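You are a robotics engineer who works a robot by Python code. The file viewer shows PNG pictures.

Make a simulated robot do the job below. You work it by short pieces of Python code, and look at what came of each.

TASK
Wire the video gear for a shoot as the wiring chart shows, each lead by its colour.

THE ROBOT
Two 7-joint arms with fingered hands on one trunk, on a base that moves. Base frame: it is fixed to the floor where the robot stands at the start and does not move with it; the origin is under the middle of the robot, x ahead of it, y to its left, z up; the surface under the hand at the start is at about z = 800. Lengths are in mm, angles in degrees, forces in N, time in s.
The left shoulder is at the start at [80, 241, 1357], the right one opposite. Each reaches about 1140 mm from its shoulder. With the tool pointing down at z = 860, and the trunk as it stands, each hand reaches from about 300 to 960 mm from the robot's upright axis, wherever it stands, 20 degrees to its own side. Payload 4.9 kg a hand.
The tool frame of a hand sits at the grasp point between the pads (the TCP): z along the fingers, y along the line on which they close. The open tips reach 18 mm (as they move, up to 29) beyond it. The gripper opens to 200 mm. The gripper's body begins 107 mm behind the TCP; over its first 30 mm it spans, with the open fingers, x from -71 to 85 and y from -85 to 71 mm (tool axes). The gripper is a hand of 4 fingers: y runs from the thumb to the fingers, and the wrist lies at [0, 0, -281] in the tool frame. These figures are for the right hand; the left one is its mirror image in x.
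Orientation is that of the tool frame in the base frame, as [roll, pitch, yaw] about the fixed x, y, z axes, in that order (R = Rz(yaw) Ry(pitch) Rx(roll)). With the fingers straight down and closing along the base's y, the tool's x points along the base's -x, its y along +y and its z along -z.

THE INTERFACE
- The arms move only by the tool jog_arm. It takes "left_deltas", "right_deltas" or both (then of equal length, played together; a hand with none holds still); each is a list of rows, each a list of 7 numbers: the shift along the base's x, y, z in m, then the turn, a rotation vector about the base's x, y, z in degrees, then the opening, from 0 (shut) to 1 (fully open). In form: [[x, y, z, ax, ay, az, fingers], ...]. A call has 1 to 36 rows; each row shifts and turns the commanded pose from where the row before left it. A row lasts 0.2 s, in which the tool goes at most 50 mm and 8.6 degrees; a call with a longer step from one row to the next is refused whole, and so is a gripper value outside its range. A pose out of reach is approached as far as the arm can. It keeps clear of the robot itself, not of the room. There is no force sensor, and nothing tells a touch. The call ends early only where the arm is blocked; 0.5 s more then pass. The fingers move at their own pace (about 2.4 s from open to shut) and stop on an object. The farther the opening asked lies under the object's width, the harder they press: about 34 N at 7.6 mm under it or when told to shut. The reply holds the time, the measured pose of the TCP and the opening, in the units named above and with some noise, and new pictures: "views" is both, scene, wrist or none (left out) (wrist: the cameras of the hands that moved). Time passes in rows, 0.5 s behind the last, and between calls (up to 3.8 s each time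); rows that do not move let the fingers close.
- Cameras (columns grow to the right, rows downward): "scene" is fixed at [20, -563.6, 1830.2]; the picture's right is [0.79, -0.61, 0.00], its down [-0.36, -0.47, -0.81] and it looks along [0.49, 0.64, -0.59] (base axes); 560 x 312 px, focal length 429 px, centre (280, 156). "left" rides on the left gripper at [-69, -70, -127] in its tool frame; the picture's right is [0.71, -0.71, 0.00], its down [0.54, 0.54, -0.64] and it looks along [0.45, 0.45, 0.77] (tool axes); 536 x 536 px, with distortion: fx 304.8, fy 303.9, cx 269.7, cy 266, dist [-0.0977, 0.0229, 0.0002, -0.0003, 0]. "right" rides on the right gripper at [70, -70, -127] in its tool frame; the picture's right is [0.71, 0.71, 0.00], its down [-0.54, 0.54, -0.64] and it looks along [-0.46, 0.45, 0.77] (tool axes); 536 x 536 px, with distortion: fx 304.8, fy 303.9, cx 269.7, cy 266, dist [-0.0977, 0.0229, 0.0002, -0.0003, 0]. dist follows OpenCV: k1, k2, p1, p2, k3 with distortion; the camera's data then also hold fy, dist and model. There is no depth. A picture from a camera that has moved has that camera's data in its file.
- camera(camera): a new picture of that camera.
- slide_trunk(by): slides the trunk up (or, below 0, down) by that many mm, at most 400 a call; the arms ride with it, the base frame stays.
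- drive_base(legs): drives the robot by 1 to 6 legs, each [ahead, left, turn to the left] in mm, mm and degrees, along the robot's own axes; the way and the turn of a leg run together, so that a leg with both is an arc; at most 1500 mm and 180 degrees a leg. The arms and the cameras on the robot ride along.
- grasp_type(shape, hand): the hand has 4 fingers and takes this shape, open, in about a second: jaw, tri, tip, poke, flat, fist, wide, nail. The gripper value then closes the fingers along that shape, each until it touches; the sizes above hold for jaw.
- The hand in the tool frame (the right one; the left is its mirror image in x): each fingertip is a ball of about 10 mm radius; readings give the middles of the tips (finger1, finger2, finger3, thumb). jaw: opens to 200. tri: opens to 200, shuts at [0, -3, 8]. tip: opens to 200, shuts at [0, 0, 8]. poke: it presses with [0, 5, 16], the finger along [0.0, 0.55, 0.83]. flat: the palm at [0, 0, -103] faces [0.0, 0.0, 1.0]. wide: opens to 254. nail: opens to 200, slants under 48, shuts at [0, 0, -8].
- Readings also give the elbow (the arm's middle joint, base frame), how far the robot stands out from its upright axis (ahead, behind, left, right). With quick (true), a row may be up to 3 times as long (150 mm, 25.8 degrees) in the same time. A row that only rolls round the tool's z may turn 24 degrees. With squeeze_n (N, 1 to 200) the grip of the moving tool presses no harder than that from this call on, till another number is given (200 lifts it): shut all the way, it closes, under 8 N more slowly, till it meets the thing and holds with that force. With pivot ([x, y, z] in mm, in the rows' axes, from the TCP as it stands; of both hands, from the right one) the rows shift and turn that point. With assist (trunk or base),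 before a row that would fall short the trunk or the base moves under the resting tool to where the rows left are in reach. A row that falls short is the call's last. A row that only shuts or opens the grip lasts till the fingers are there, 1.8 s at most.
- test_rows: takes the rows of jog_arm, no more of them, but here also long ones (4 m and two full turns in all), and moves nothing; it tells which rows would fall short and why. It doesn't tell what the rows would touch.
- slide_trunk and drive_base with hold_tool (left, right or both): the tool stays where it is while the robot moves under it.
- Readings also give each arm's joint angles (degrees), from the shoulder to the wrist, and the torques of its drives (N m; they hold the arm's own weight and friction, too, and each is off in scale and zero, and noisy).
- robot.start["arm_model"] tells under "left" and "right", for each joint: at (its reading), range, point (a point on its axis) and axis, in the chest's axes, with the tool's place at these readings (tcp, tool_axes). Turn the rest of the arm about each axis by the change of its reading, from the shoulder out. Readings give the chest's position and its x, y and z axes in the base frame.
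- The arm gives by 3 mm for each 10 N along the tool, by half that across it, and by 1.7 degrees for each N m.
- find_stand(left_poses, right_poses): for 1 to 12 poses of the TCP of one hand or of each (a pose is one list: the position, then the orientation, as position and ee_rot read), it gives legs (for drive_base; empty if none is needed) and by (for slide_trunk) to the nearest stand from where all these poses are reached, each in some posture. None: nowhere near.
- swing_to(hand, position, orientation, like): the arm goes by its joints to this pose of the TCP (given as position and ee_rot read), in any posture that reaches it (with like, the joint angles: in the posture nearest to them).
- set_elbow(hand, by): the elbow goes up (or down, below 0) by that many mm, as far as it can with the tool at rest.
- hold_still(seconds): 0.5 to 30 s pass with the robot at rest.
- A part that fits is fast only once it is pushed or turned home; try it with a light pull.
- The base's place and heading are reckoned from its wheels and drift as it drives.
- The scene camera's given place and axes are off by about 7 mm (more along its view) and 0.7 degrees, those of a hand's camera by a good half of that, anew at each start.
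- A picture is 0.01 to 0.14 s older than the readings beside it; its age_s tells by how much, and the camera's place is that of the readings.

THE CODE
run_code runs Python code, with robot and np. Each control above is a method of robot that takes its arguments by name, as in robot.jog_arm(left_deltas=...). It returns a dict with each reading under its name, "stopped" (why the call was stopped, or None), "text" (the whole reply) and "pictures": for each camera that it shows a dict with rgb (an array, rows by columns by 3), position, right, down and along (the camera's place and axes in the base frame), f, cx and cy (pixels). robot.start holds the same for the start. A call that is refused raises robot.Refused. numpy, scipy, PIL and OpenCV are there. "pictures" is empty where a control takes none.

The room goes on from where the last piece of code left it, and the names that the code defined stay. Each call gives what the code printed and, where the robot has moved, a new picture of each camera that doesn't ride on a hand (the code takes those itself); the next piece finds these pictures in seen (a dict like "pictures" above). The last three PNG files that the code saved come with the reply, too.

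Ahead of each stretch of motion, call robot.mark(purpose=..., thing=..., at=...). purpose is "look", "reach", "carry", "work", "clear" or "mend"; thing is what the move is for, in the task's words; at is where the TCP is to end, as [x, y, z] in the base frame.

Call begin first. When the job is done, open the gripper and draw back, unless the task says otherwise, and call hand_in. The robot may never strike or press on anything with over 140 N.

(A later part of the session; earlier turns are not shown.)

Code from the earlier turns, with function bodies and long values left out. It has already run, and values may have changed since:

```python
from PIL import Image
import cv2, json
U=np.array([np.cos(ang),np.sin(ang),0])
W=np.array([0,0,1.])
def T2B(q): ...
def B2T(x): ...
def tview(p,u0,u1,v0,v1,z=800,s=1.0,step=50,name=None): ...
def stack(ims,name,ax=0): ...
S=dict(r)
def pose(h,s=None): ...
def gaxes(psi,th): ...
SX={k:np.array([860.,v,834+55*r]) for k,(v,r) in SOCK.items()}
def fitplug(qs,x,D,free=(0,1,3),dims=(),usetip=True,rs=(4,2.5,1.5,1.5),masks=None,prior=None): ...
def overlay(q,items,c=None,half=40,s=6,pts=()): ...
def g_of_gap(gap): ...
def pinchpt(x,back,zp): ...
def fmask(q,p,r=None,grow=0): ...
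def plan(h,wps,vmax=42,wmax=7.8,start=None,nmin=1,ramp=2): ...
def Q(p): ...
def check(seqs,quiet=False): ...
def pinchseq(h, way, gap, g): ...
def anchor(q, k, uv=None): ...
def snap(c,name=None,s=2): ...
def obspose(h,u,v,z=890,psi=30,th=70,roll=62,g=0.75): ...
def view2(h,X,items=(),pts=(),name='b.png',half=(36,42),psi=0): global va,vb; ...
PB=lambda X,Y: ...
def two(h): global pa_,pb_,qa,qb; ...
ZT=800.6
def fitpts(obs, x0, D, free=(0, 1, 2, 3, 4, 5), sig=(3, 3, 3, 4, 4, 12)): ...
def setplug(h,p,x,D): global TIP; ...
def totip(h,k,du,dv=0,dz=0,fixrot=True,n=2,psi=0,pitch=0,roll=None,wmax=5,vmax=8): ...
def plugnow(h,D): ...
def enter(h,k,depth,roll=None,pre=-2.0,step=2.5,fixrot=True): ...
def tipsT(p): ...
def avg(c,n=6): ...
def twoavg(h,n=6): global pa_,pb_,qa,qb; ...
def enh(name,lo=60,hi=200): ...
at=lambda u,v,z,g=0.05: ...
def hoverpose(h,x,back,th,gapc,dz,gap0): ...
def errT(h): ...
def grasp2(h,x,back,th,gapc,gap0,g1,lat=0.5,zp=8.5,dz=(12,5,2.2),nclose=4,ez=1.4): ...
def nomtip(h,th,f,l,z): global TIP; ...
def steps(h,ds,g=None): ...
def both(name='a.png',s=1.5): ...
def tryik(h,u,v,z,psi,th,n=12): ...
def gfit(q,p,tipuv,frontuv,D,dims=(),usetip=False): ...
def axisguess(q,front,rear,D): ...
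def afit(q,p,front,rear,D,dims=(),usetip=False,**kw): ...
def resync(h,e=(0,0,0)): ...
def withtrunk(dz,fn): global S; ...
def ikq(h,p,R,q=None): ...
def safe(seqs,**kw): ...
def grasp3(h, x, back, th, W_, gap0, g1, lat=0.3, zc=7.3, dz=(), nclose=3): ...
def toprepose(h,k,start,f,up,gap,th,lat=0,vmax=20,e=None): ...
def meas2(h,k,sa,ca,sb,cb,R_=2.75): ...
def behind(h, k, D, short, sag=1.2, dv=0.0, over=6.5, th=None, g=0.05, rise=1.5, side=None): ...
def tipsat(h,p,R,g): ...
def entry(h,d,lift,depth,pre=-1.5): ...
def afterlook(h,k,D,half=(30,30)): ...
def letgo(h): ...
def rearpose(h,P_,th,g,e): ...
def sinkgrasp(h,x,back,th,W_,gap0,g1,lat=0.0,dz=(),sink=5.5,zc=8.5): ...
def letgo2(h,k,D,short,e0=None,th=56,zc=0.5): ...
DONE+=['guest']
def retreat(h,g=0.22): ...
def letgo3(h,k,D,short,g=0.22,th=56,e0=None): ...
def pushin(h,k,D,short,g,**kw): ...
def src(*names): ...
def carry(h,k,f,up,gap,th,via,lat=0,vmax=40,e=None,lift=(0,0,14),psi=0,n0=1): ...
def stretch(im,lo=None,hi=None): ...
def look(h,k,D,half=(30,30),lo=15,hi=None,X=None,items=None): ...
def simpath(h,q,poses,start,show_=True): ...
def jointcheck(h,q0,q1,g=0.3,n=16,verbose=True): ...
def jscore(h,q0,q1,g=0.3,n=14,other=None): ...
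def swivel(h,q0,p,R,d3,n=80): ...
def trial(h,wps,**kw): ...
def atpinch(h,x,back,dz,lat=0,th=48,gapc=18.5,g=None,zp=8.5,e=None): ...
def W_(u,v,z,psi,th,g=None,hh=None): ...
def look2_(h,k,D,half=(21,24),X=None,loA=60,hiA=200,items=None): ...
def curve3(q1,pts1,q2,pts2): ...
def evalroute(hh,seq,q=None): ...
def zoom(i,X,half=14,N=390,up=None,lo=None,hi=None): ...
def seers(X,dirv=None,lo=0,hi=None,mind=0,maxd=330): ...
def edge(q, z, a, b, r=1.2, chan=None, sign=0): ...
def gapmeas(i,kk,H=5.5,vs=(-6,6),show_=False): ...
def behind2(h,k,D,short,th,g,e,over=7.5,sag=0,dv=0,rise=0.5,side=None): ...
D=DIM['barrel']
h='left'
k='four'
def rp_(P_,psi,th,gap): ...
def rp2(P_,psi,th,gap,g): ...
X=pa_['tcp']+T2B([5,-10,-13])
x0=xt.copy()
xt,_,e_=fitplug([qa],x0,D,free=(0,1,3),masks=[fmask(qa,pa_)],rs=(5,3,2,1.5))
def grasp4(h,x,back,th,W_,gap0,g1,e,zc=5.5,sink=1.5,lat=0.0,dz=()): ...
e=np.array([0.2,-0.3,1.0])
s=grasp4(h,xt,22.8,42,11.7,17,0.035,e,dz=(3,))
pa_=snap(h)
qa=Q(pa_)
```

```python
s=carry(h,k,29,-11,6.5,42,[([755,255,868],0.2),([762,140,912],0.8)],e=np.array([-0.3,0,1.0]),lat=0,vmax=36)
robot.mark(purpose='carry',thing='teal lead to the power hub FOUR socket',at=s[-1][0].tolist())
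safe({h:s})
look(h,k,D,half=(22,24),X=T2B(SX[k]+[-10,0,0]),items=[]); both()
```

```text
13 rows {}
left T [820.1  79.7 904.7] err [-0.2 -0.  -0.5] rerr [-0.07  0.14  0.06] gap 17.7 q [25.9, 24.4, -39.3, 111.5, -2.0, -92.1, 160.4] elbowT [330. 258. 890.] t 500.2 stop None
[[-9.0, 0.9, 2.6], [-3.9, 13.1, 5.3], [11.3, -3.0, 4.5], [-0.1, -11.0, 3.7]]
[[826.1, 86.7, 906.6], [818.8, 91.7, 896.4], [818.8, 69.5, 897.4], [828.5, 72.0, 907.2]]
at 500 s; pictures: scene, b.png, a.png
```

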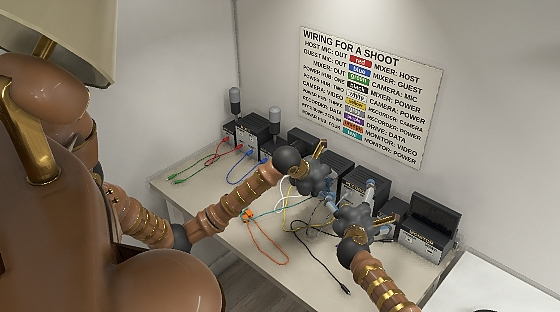

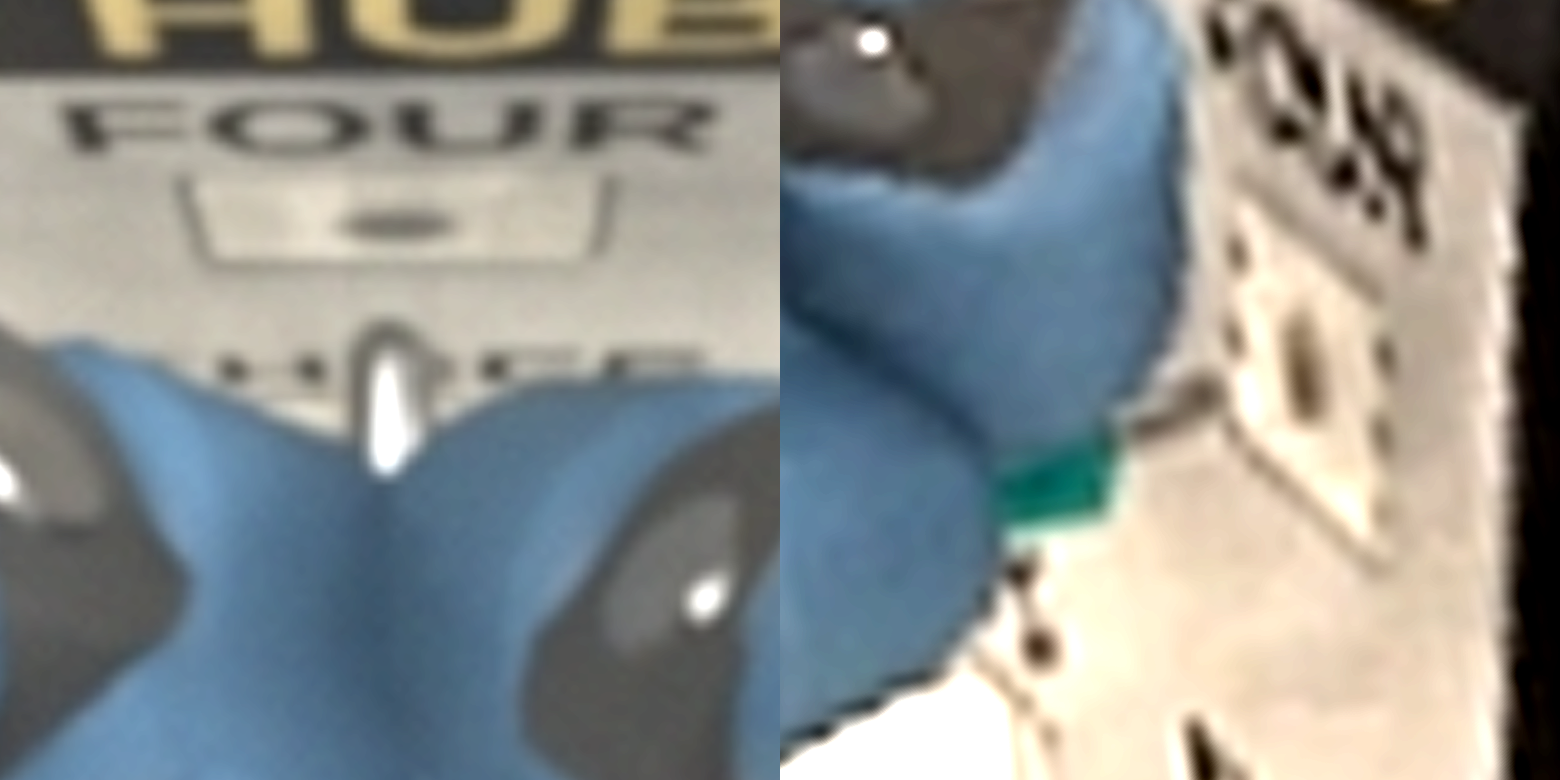

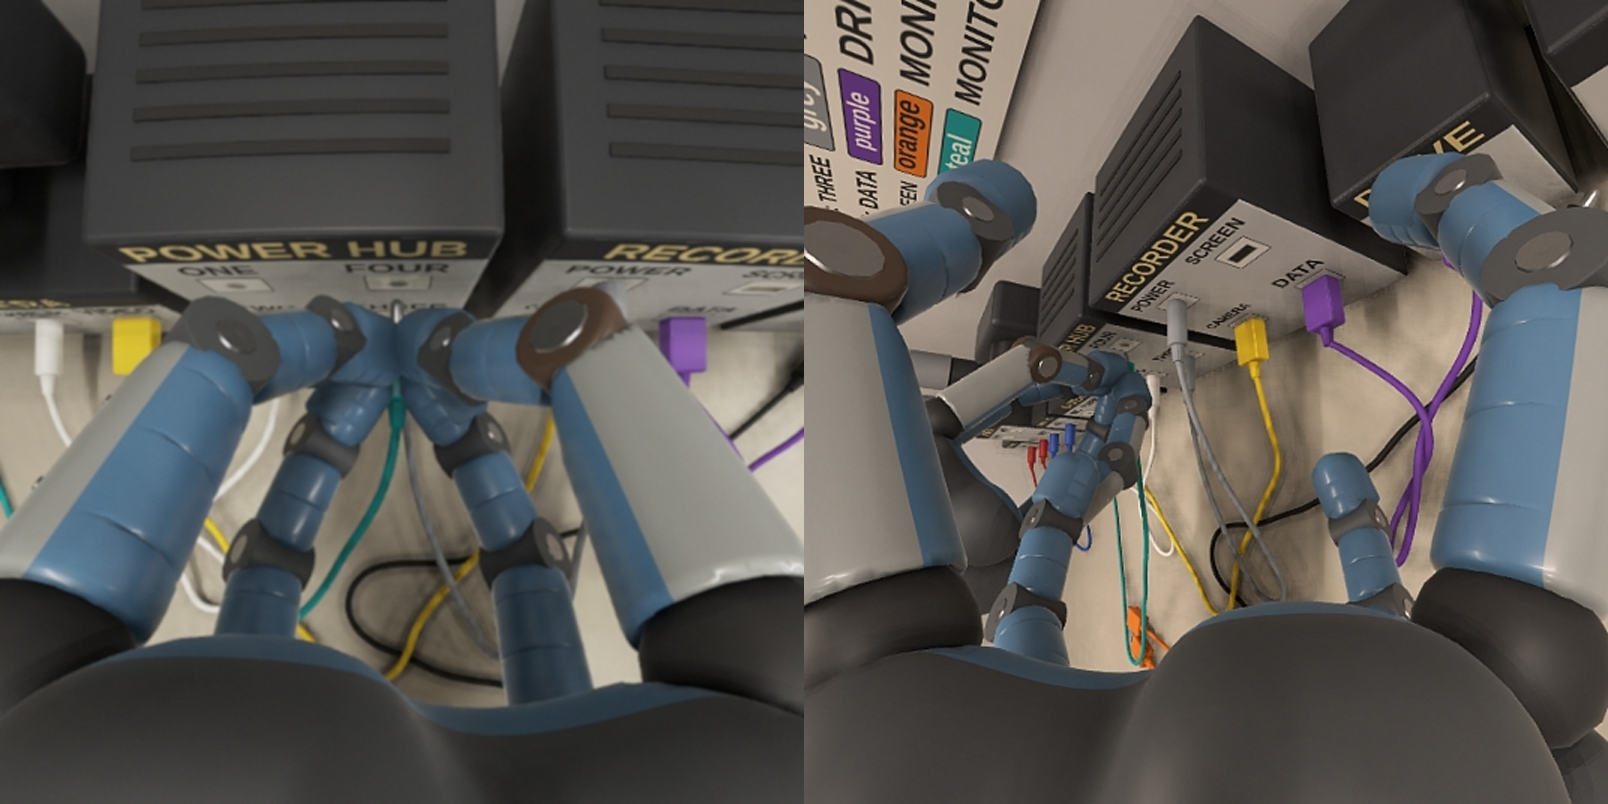

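```python
d=meas2(h,k,(397,224),(390,366),(1303,368),(1188,378))
if abs(d[1])<2.5 and abs(d[2])<2.5:
    s=entry(h,d,4.5,12)
    robot.mark(purpose='work',thing='teal lead into the power hub FOUR socket',at=s[-1][0].tolist())
    safe({h:s})
    look(h,k,D)
```

```text
anchor four [-0.73 -0.48] 1.0
anchor four [ 0.17 -0.93] 1.0
tip-socket [-5.26  0.28  0.29] [array([ 0.2, -0.7]), array([0. , 0.4])] tip-tcp [30.1  0.3 -9.2]
7 rows {'dev': (-5.0, ('left', 'hub', 'tip', 6))}
left T [831.7  79.1 911.8] err [-5.9 -2.3  2.4] rerr [ 0.04  0.62 -0.01] gap 17.7 q [25.0, 26.5, -38.4, 109.3, -0.7, -92.0, 160.5] elbowT [345. 260. 899.] t 502.5 stop None
[[-9.0, 0.9, 2.6], [-3.7, 13.5, 4.7], [13.9, -3.5, 4.8], [0.2, -10.0, 4.1]]
[[837.7, 86.1, 913.6], [829.6, 91.3, 903.7], [829.4, 66.8, 903.3], [839.6, 71.9, 913.3]]
at 503 s; pictures: scene, b.png
```

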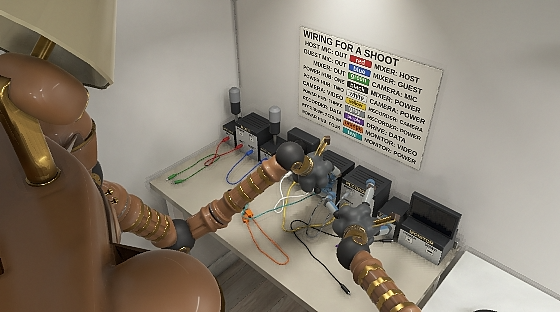

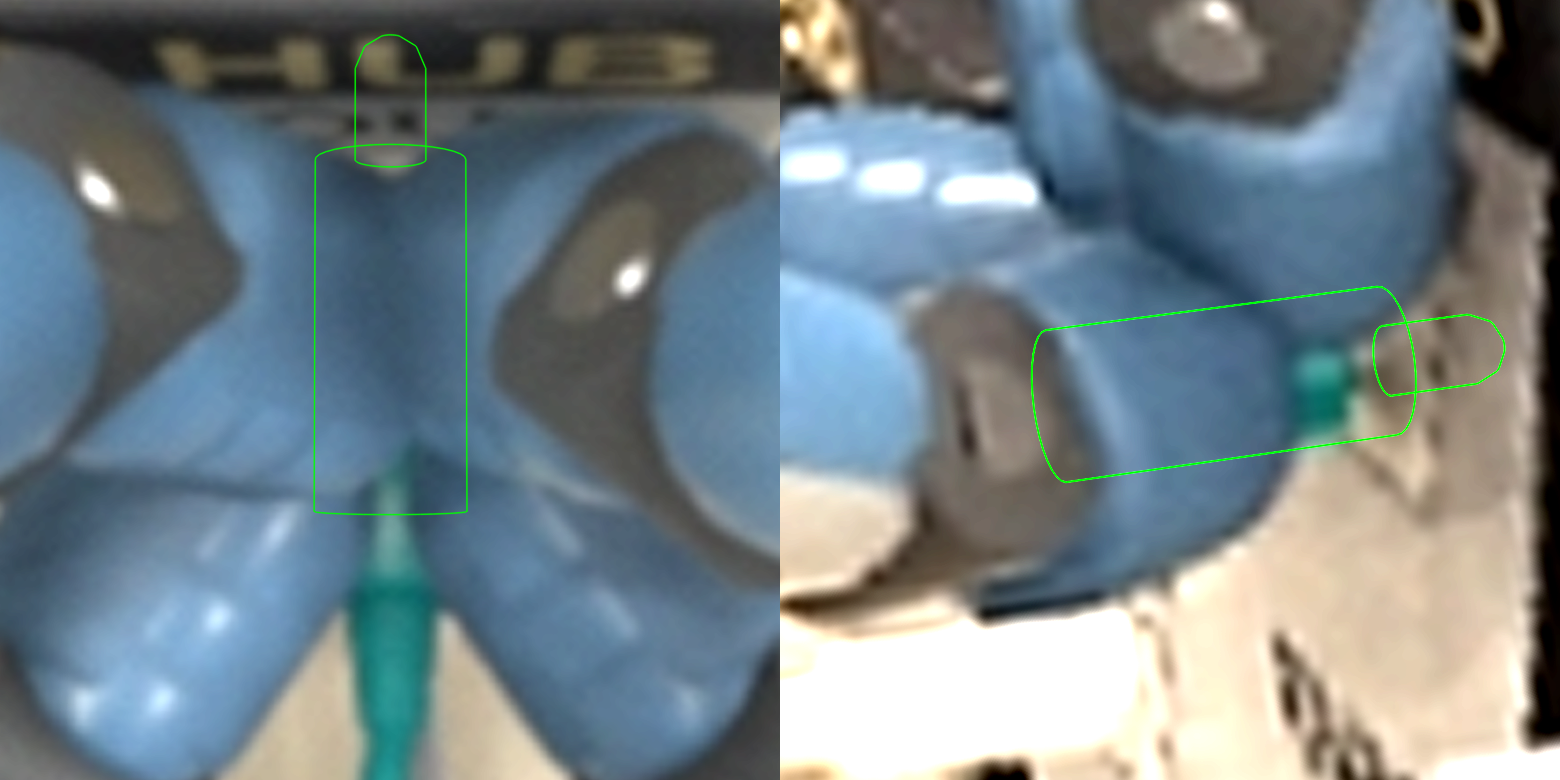

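```python
safe({h:steps(h,[(1.5,0.3,0)])})
s=letgo2(h,k,D,4.0,e0=np.array([-0.3,-0.3,0.5])); check({h:s})
safe({h:s},squeeze_n=2)
look(h,k,D)
```

```text
1 rows {'dev': (-6.5, ('left', 'hub', 'tip', 0))}
left T [832.2  79.4 911.8] err [-6.9 -2.3  2.4] rerr [ 0.04  0.62 -0.01] gap 17.7 q [25.1, 26.5, -38.3, 109.2, -0.6, -92.0, 160.5] elbowT [347. 259. 898.] t 505.3 stop None
check 5 rows ikerr 0.0 {'wall': (342.4, ('left', 'elbow', 0)), 'back': (140.1, ('left', 'tip', 0)), 'table': (84.6, ('left', 'tip', 4)), 'dev': (0.1, ('left', 'hub', 'tip', 0)), 'arms': (24.7, ('prox', 'tip', 1))} {'left': [29.0, 15.0, -42.0, 116.0, -12.0, -75.0, 159.0]}
5 rows {'dev': (0.1, ('left', 'hub', 'tip', 0)), 'arms': (24.7, ('prox', 'tip', 1))}
left T [809.5  79.1 913. ] err [-1.7 -0.9  1. ] rerr [ 0.01  0.41 -0.02] gap 22.0 q [28.4, 14.2, -41.0, 117.2, -12.4, -76.4, 158.1] elbowT [261. 242. 854.] t 506.8 stop None
[[-21.1, 0.2, 8.2], [0.5, 20.4, 8.4], [21.6, -0.1, 8.2], [0.8, -21.4, 7.8]]
[[824.6, 94.1, 920.6], [808.1, 93.2, 896.1], [807.6, 63.7, 895.8], [824.1, 63.4, 920.6]]
at 507 s; pictures: scene, b.png
```

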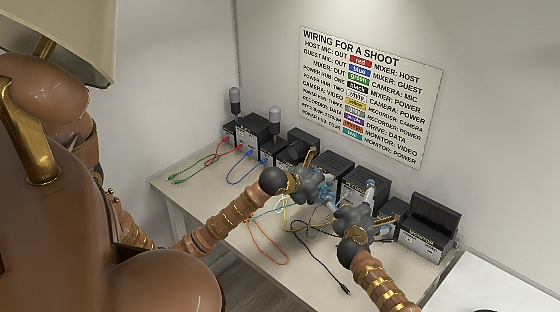

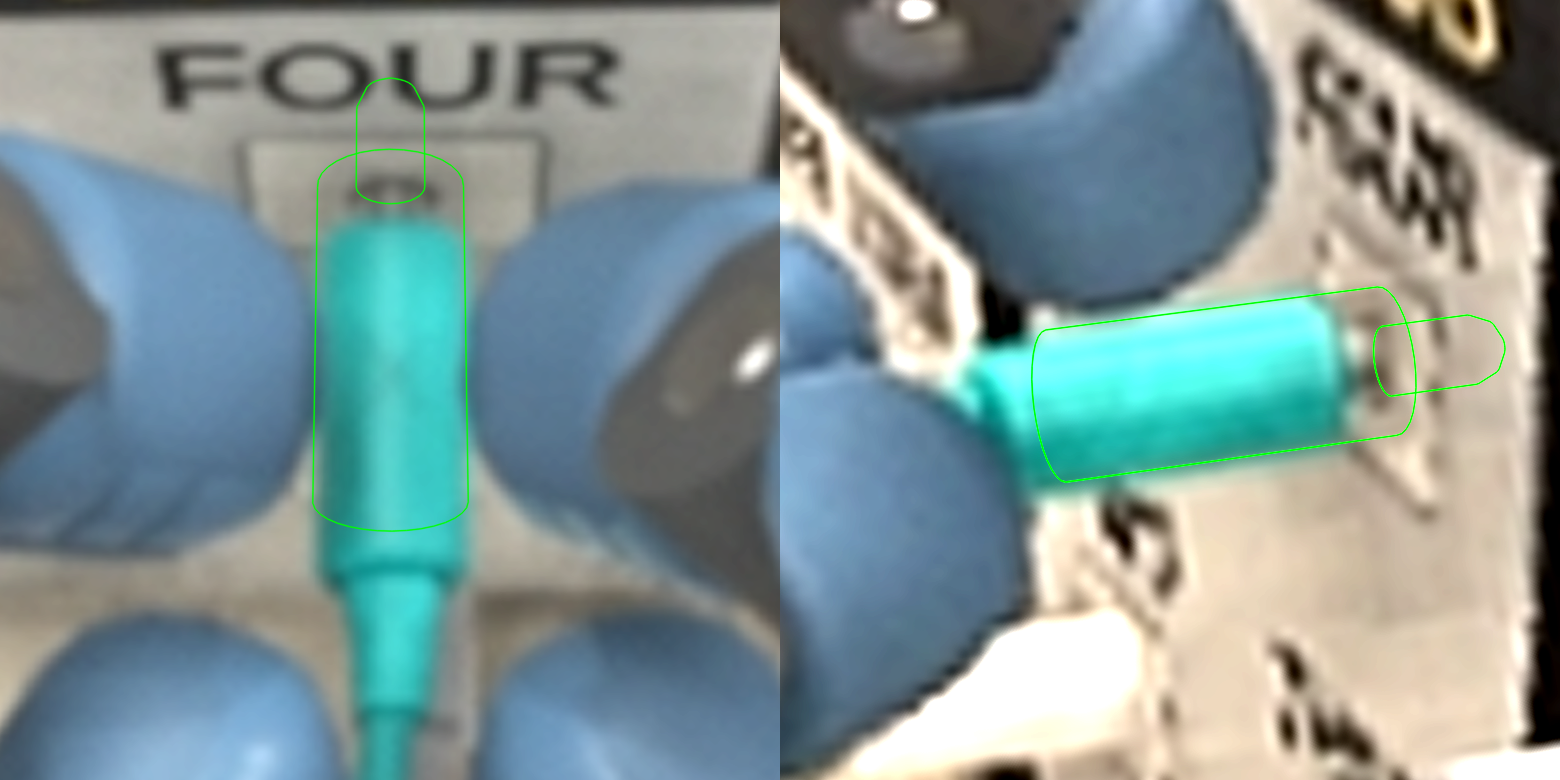

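```python
s=behind(h,k,D,4.5,sag=0.5,dv=0,over=7.5,rise=0.5,g=0.025)
robot.mark(purpose='work',thing='teal lead into the power hub FOUR socket',at=s[-1][0].tolist())
safe({h:s},squeeze_n=200)
look(h,k,D)
ps_=snap('scene'); qs_=Q(ps_); tview(qs_,490,870,-60,640,z=ZT+5,s=2.2,step=20,name='a.png');
```

```text
7 rows {'dev': (5.2, ('left', 'hub', 'tip', 6))}
left T [822.1  82.  908.3] err [-6.1 -0.4  2.3] rerr [-0.11  0.39  0.02] gap 5.2 q [29.3, 15.4, -41.9, 114.9, -11.6, -74.9, 158.9] elbowT [268. 249. 860.] t 508.7 stop None
[[-12.6, -0.1, 7.8], [-0.2, 15.1, 10.0], [15.1, 0.4, 10.7], [0.4, -13.4, 8.0]]
[[833.7, 90.8, 911.3], [824.4, 92.8, 893.9], [824.8, 71.5, 893.2], [833.9, 72.2, 911.4]]
at 509 s; pictures: scene, b.png, a.png
```

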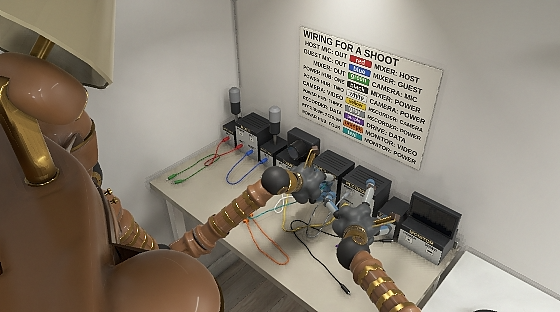

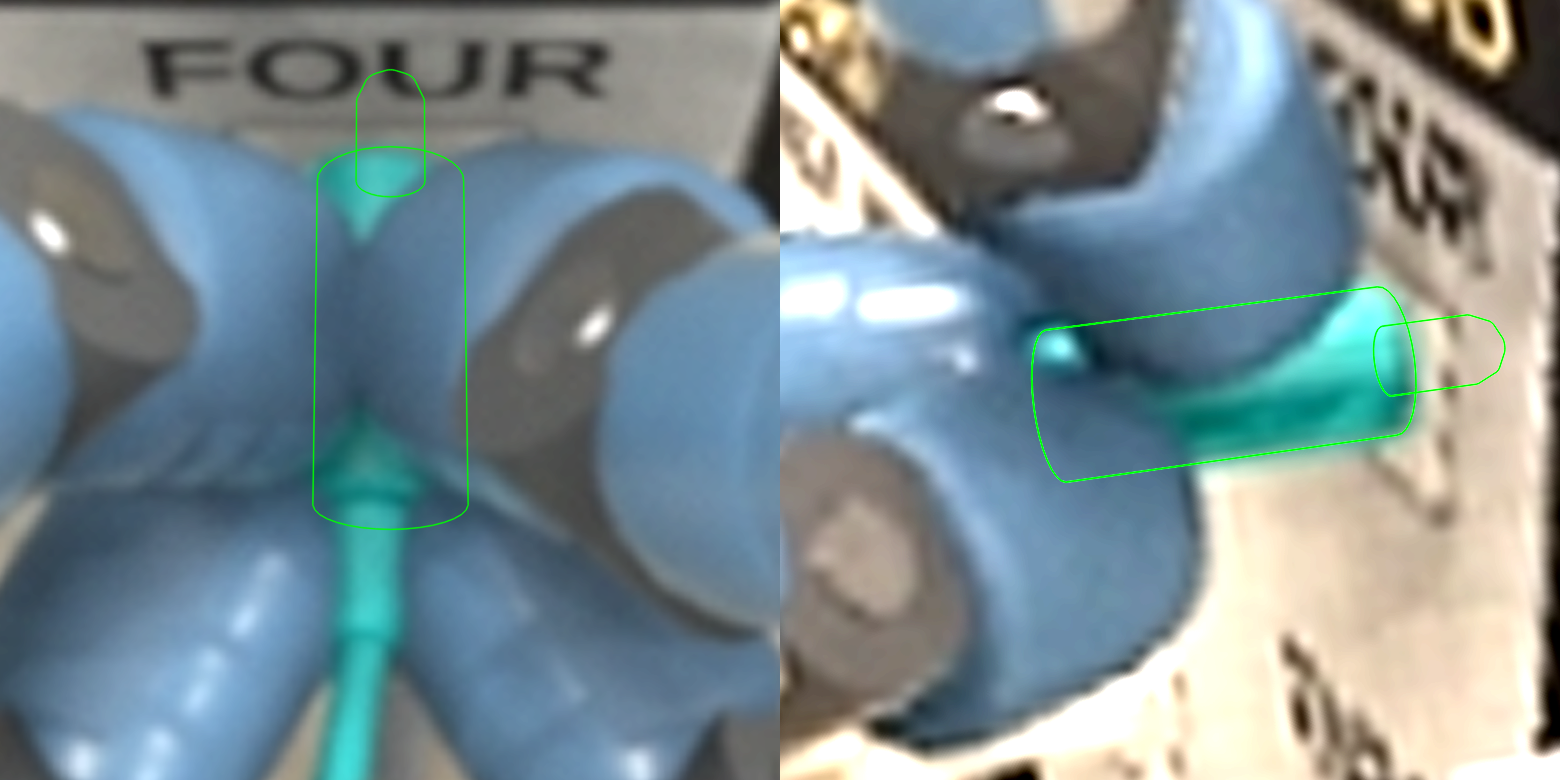

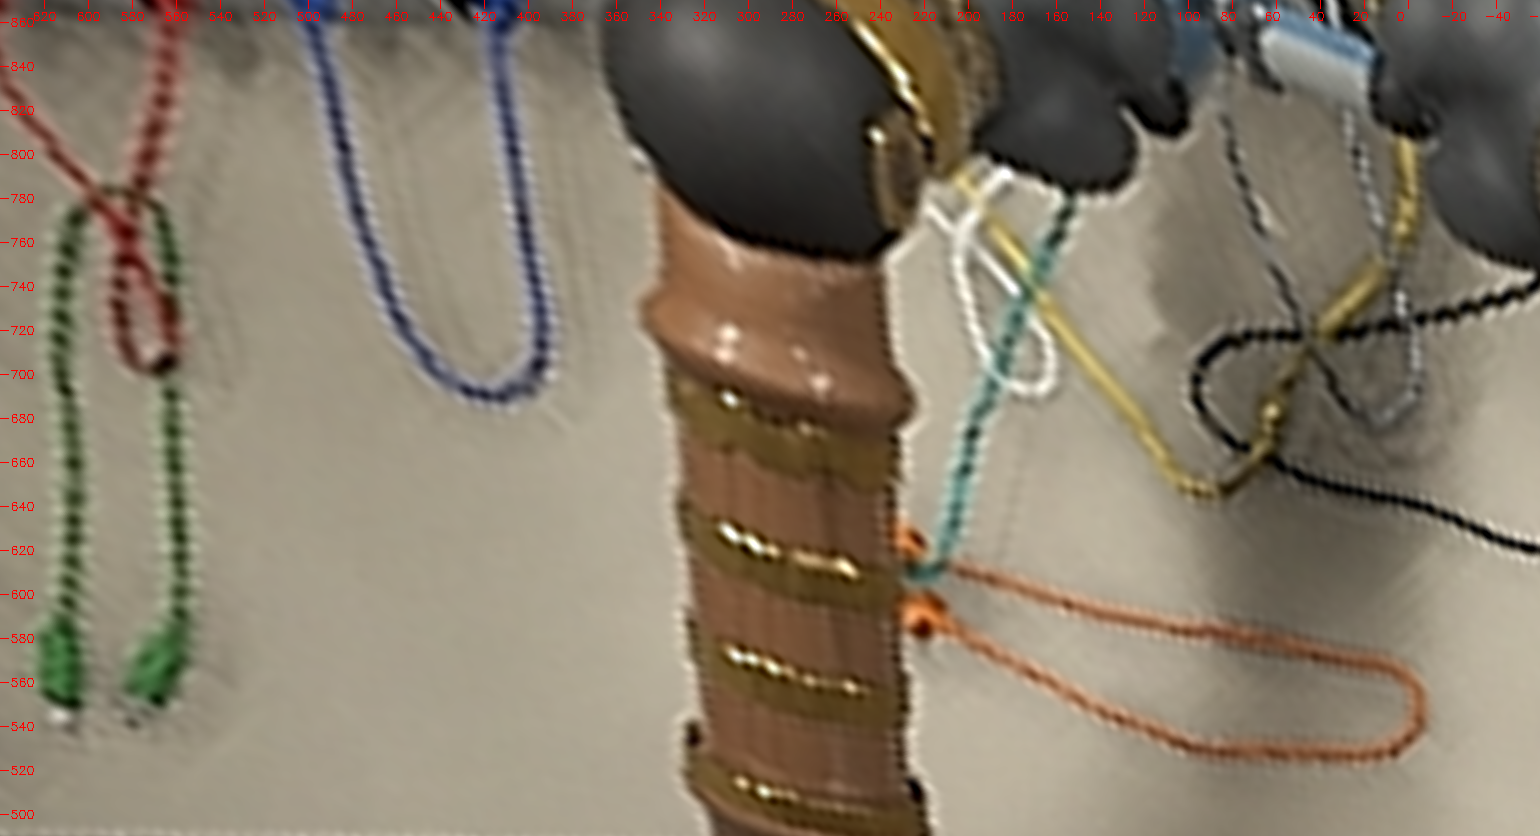

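```python
DONE.append('four')
robot.mark(purpose='clear',thing='teal lead at the power hub FOUR socket',at=(pose(h)[0]-U*25+W*25).tolist())
s0=steps(h,[(-6.5,-1,0.3)])+steps(h,[(-8.5,-1,1),(-12,-1,3),(-21,0,16)],g=0.18)
safe({h:s0},squeeze_n=2); print(S['left_fingertips'])
xt=np.array([782,350,ZT+5.85,-17,0,0]); hv=hoverpose(h,xt,22.5,42,11.7,55,30)
sl=plan(h,[W_(775,130,945,-4,50,hv[2]),W_(760,290,925,-14,43),hv],vmax=40)
ob=obspose('right',778,-395,905); sr=plan('right',[(T2B([760,-150,945]),None,None),(T2B([760,-340,930]),None,None),ob],vmax=40)
print(evalroute(h,sl)[3][-1].round(),evalroute('right',sr)[3][-1].round())
robot.mark(purpose='reach',thing='teal lead, second plug',at=hv[0].tolist())
safe({h:sl,'right':sr})
k='m_power';two(h);both()
```

```text
4 rows {'dev': (7.6, ('left', 'hub', 'tip', 1))}
left T [806.   84.2 923.1] err [-1.2  1.8  1.1] rerr [ 0.08 -0.09  0.09] gap 35.4 q [29.2, 14.1, -41.5, 118.6, -12.3, -77.0, 157.7] elbowT [261. 245. 856.] t 510.0 stop None
[[-27.5, 0.2, 7.8], [-0.5, 28.8, 7.9], [28.8, -0.2, 8.5], [0.1, -28.3, 7.6]]
[ 55.  17. -27. 114.  29. -90. 112.] [  65.   76. -113.   94.   -3.    4.  -88.]
10 rows {}
left T [766.2 357.3 881.2] err [-0.4  2.6  0.5] rerr [0.04 0.08 0.26] gap 49.0 q [54.6, 16.4, -26.4, 114.7, 29.0, -91.0, 112.1] elbowT [248. 321. 864.] t 513.0 stop None
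right T [ 777.9 -394.9  906.2] err [-0.1  0.1  1.2] rerr [-0.11  0.12  0.01] gap 147.4 q [65.3, 76.5, -112.8, 95.5, -5.5, 3.7, -85.7] elbowT [ 185. -661. 1161.] t 513.0 stop None
at 513 s; pictures: scene, a.png
```

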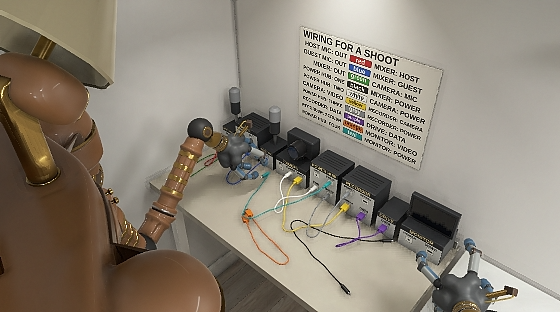

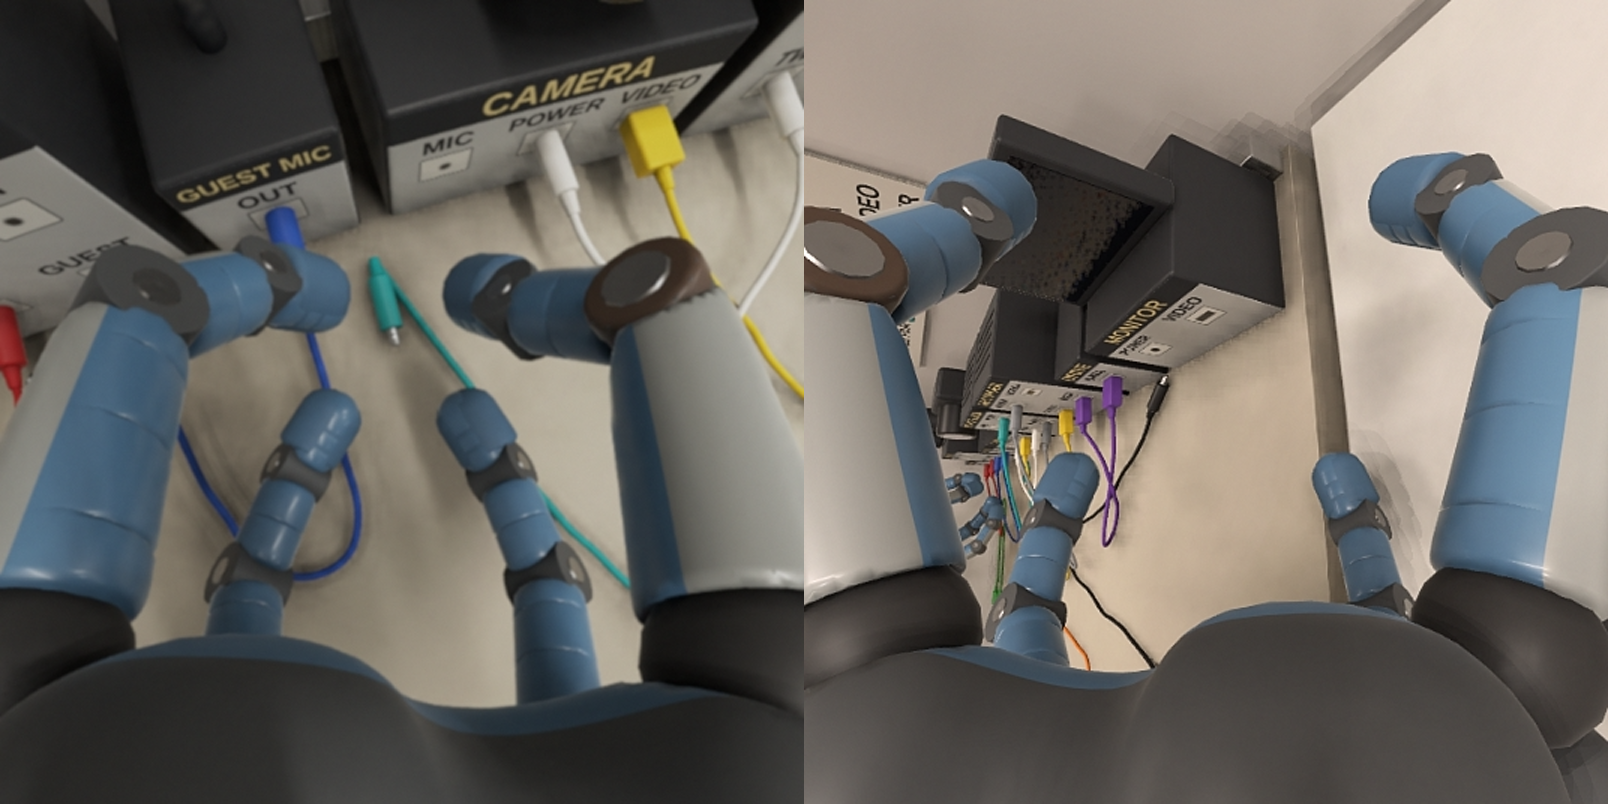

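```python
ps_=snap('scene'); qs_=Q(ps_); tview(qs_,490,870,-120,420,z=ZT+5,s=2.8,step=20,name='a.png')
ql=anchor(qa,'c_mic',None); tview(ql,700,870,260,430,z=ZT+5.85,s=5,step=10,name='b.png');
```

```text
anchor c_mic [ 1.36 -1.03] 0.89
at 513 s; pictures: a.png, b.png
```

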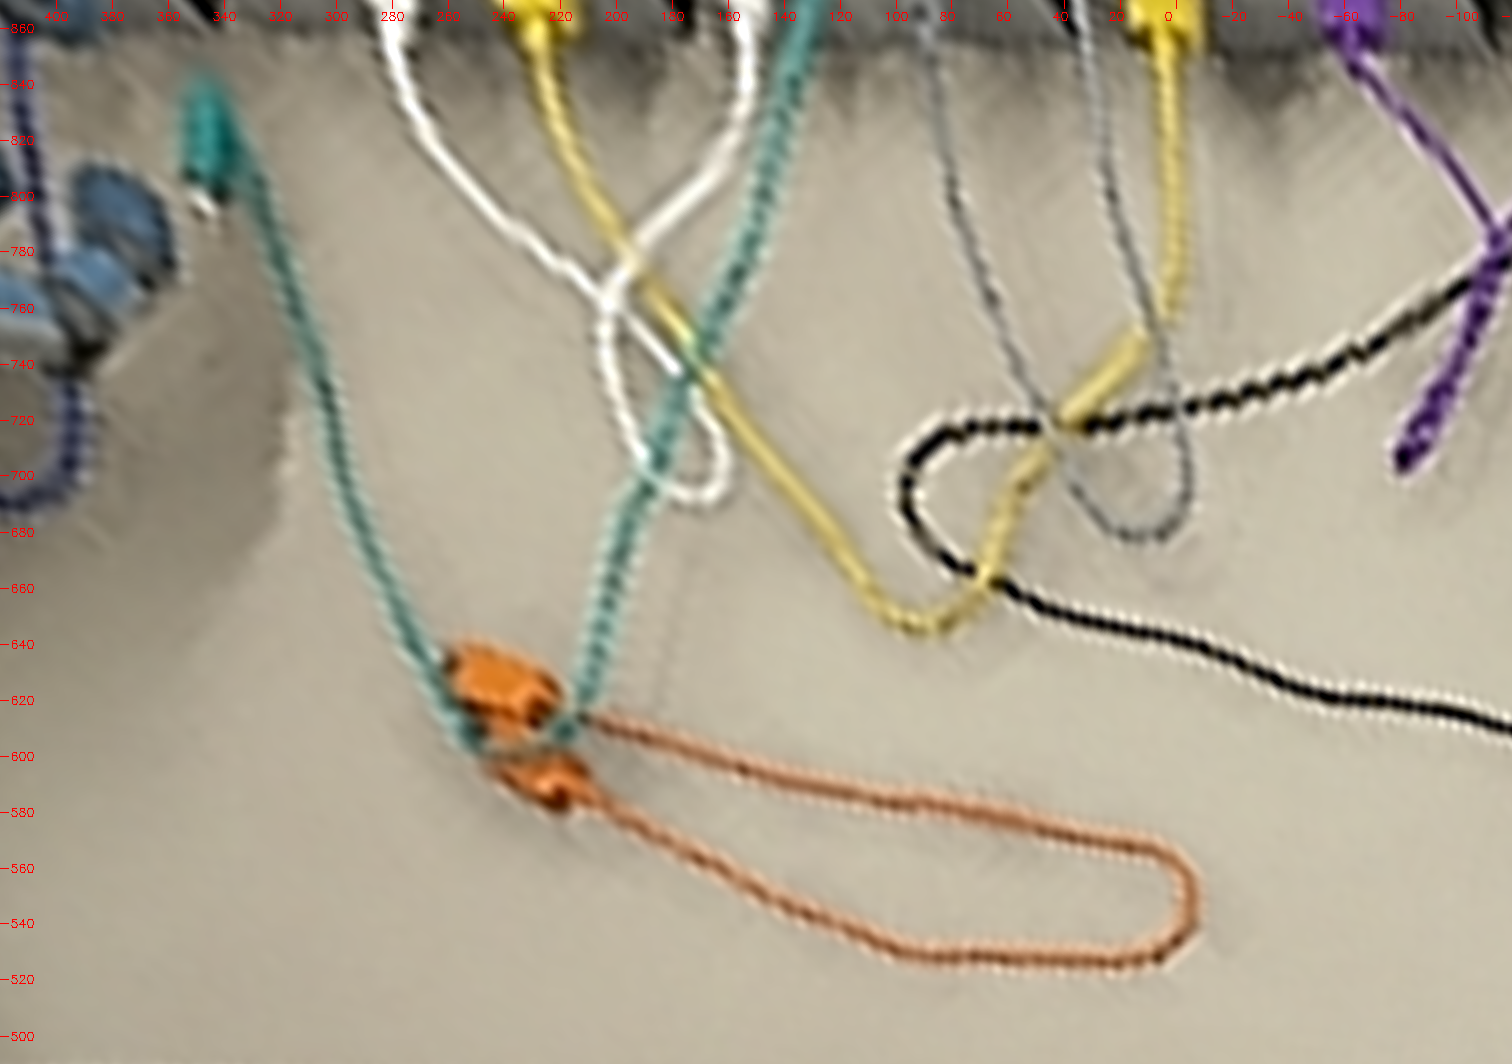

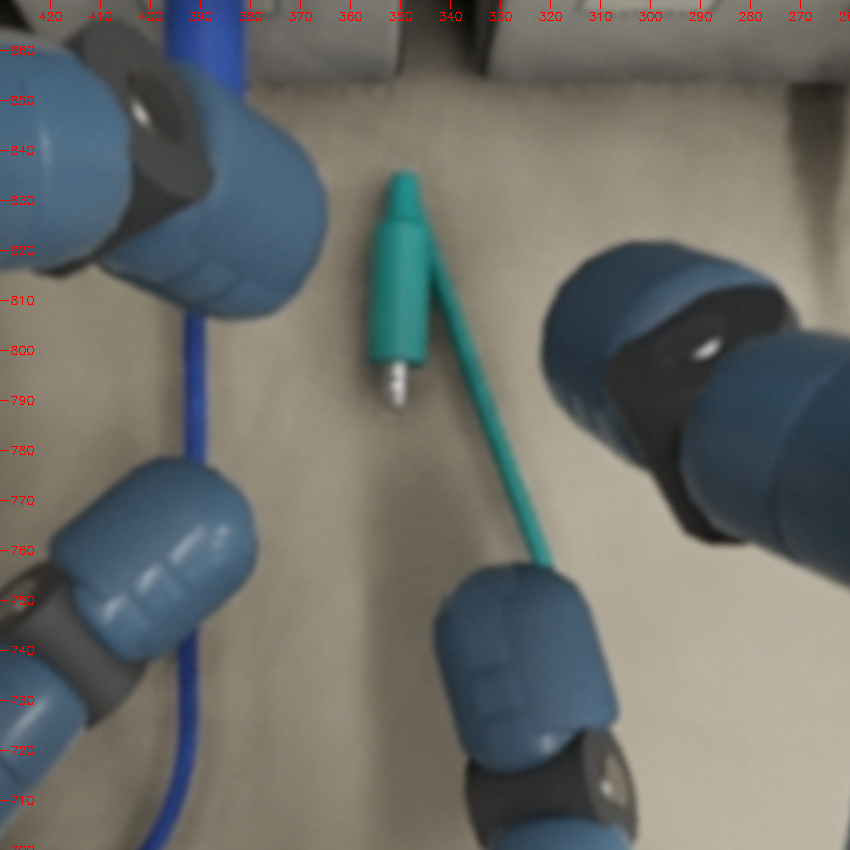

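```python
xt,_=afit(qa,pa_,np.array([391,326])/1.5,np.array([379,275])/1.5,D,usetip=True)
xr=np.r_[xt[:3]-B2T(gaxes(xt[3],0)[0])*D['L'],(xt[3]%360)-180,0,0]; print(xr.round(1))
e=np.array([0,0.5,1.0])
s=grasp4(h,xr,19.5,42,11.7,17,0.035,e,dz=(22,10,3.5),lat=-0.5)
s0=plan(h,[s[0]],vmax=22,ramp=1); s=s0+s[1:]
gp=s[-1]
wayC=[W_(800,348,850,-4,42),W_(740,320,950,-35,42),W_(670,260,1075,-70,48),W_(640,100,1110,-90,48),W_(660,-70,1075,-105,44),W_(715,-200,930,-118,40),W_(725,-235,850,-120,40)]
o=simpath(h,evalroute(h,s)[3][-1],wayC,gp); check({h:s+plan(h,wayC,start=gp,vmax=40)})
```

```text
[798.6 352.  806.4 175.5   0.    0. ] {} 0.4
[825.8 349.9 806.4  -4.5   0.    0. ]
[807. 349. 833.] 0.3 [ 49.  16. -28. 108.  17. -80. 125.] [250. 307. 861.] wall 252
[773. 335. 895.] 0.0 [ 53.  18. -27. 114.  29. -92. 114.] [259. 327. 869.] wall 225
[739. 318. 952.] 0.0 [  55.   23.  -26.  116.   45. -103.  105.] [280. 361. 887.] wall 190
[ 704.  289. 1014.] 0.0 [  55.   29.  -24.  116.   61. -111.  100.] [307. 390. 911.] wall 169
[ 671.  255. 1072.] 0.0 [  57.   36.  -27.  115.   78. -114.   99.] [333. 425. 944.] wall 168
[ 654.  174. 1094.] 0.0 [  51.   39.  -29.  116.   83. -114.  101.] [365. 409. 956.] wall 192
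[ 642.   90. 1107.] 0.0 [  43.   42.  -32.  115.   86. -113.  101.] [400. 384. 972.] wall 217
[ 651.    4. 1090.] 0.0 [  35.   44.  -36.  110.   83. -109.   98.] [432. 347. 986.] wall 254
[ 663.  -77. 1066.] 0.0 [  28.   48.  -40.  102.   81. -106.   93.] [ 462.  305. 1005.] wall 296
[ 687. -134. 1004.] 0.0 [  22.   49.  -43.   90.   78. -102.   83.] [ 473.  269. 1011.] wall 332
[ 711. -191.  941.] 0.0 [ 14.  52. -45.  75.  76. -97.  71.] [ 489.  224. 1030.] wall 377
[ 723. -229.  863.] 0.0 [  8.  53. -47.  61.  75. -91.  61.] [ 490.  184. 1033.] wall 393
end [  7.  53. -47.  59.  75. -89.  59.]
check 38 rows ikerr 0.2 {'wall': (163.6, ('left', 'wrist', 19)), 'back': (131.7, ('left', 'wrist', 37)), 'table': (-7.3, ('left', 'tip', 6)), 'dev': (10.8, ('left', 'guest', 'tip', 2)), 'arms': (39.4, ('pip', 'tip', 37))} {'left': [7.0, 53.0, -47.0, 59.0, 75.0, -89.0, 60.0]}
at 513 s; pictures: none, as the robot has not moved
```

```python
robot.mark(purpose='reach',thing='teal lead, second plug',at=gp[0].tolist())
safe({h:s},squeeze_n=20)
print(S['left_fingertips']); pa_=snap(h); qa=Q(pa_); print(tipsT(pa_).round(1)); 
Image.fromarray(overlay(qa,[(xt,D)],half=70,s=6)).save('a.png')
```

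```text
11 rows {'table': (-7.3, ('left', 'tip', 6))}
left T [811.  349.7 822.7] err [-1.7 -0.2  2.7] rerr [0.29 0.08 0.02] gap 9.4 q [50.3, 15.2, -29.3, 107.4, 16.6, -79.2, 124.2] elbowT [249. 306. 862.] t 517.7 stop None
[[-8.7, 0.0, 4.5], [-3.7, 12.7, 6.6], [12.2, -2.9, 5.9], [-0.2, -12.8, 7.2]]
[[819.1 355.2 823.5]
 [811.6 361.3 813.6]
 [809.3 339.1 813.9]
 [822.  339.9 823.4]]
at 518 s; pictures: scene, a.png
```

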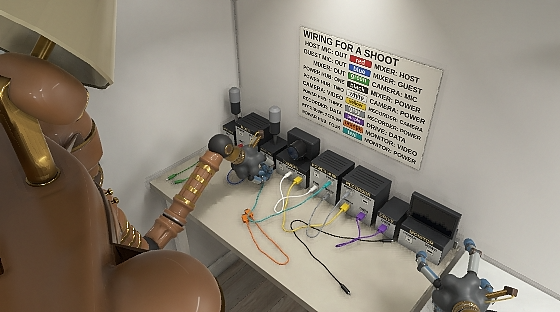

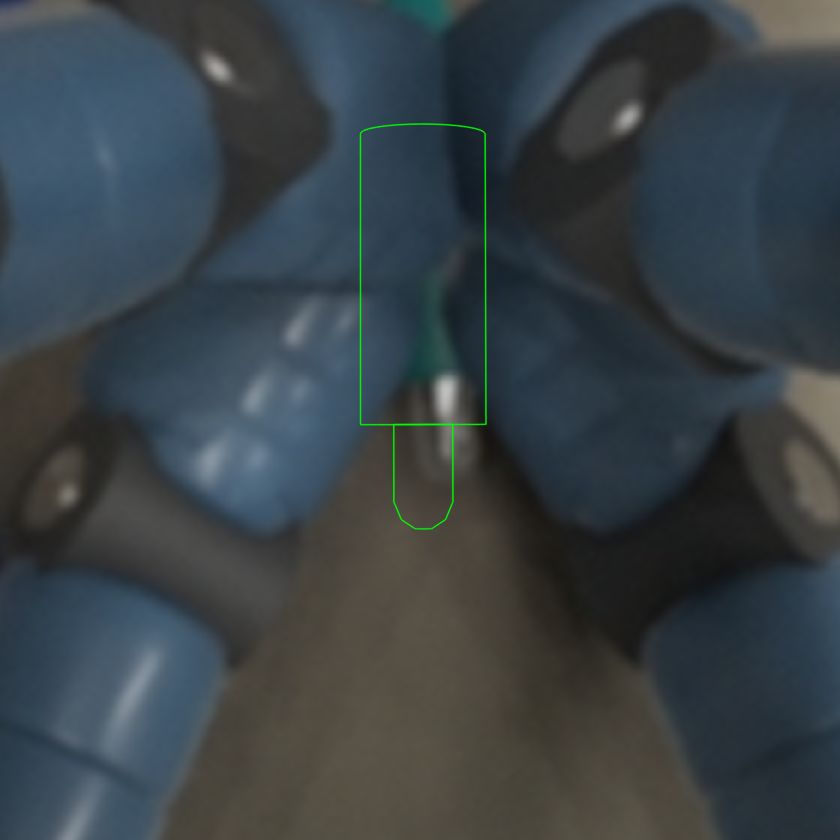

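```python
p0_=pa_
robot.mark(purpose='carry',thing='teal lead, second plug',at=T2B([725,-235,830]).tolist())
safe({h:steps(h,[(-2,0,7),(-6,0,18)])})
print(S['left_fingertips']); two(h); print(tipsT(pa_).round(1))
stack([cv2.resize(p['rgb'][170:330,196:336],None,fx=5,fy=5,interpolation=cv2.INTER_CUBIC) for p in (p0_,pa_)],'a.png',1)
view2(h,pa_['tcp']-W*12,half=(40,60))
```

```text
2 rows {'table': (4.0, ('left', 'tip', 0))}
left T [804.9 349.8 839.3] err [-1.8 -0.1  1.3] rerr [0.29 0.08 0.02] gap 6.7 q [50.2, 15.4, -28.8, 109.7, 16.8, -81.7, 124.6] elbowT [253. 308. 861.] t 518.6 stop None
[[-12.7, -0.4, 8.3], [0.4, 14.9, 8.3], [14.4, 0.1, 9.3], [-0.6, -12.9, 8.6]]
[[818.  357.5 839.3]
 [803.2 360.3 825.9]
 [802.7 339.9 825.5]
 [817.  340.1 839.2]]
at 519 s; pictures: scene, a.png, b.png
```

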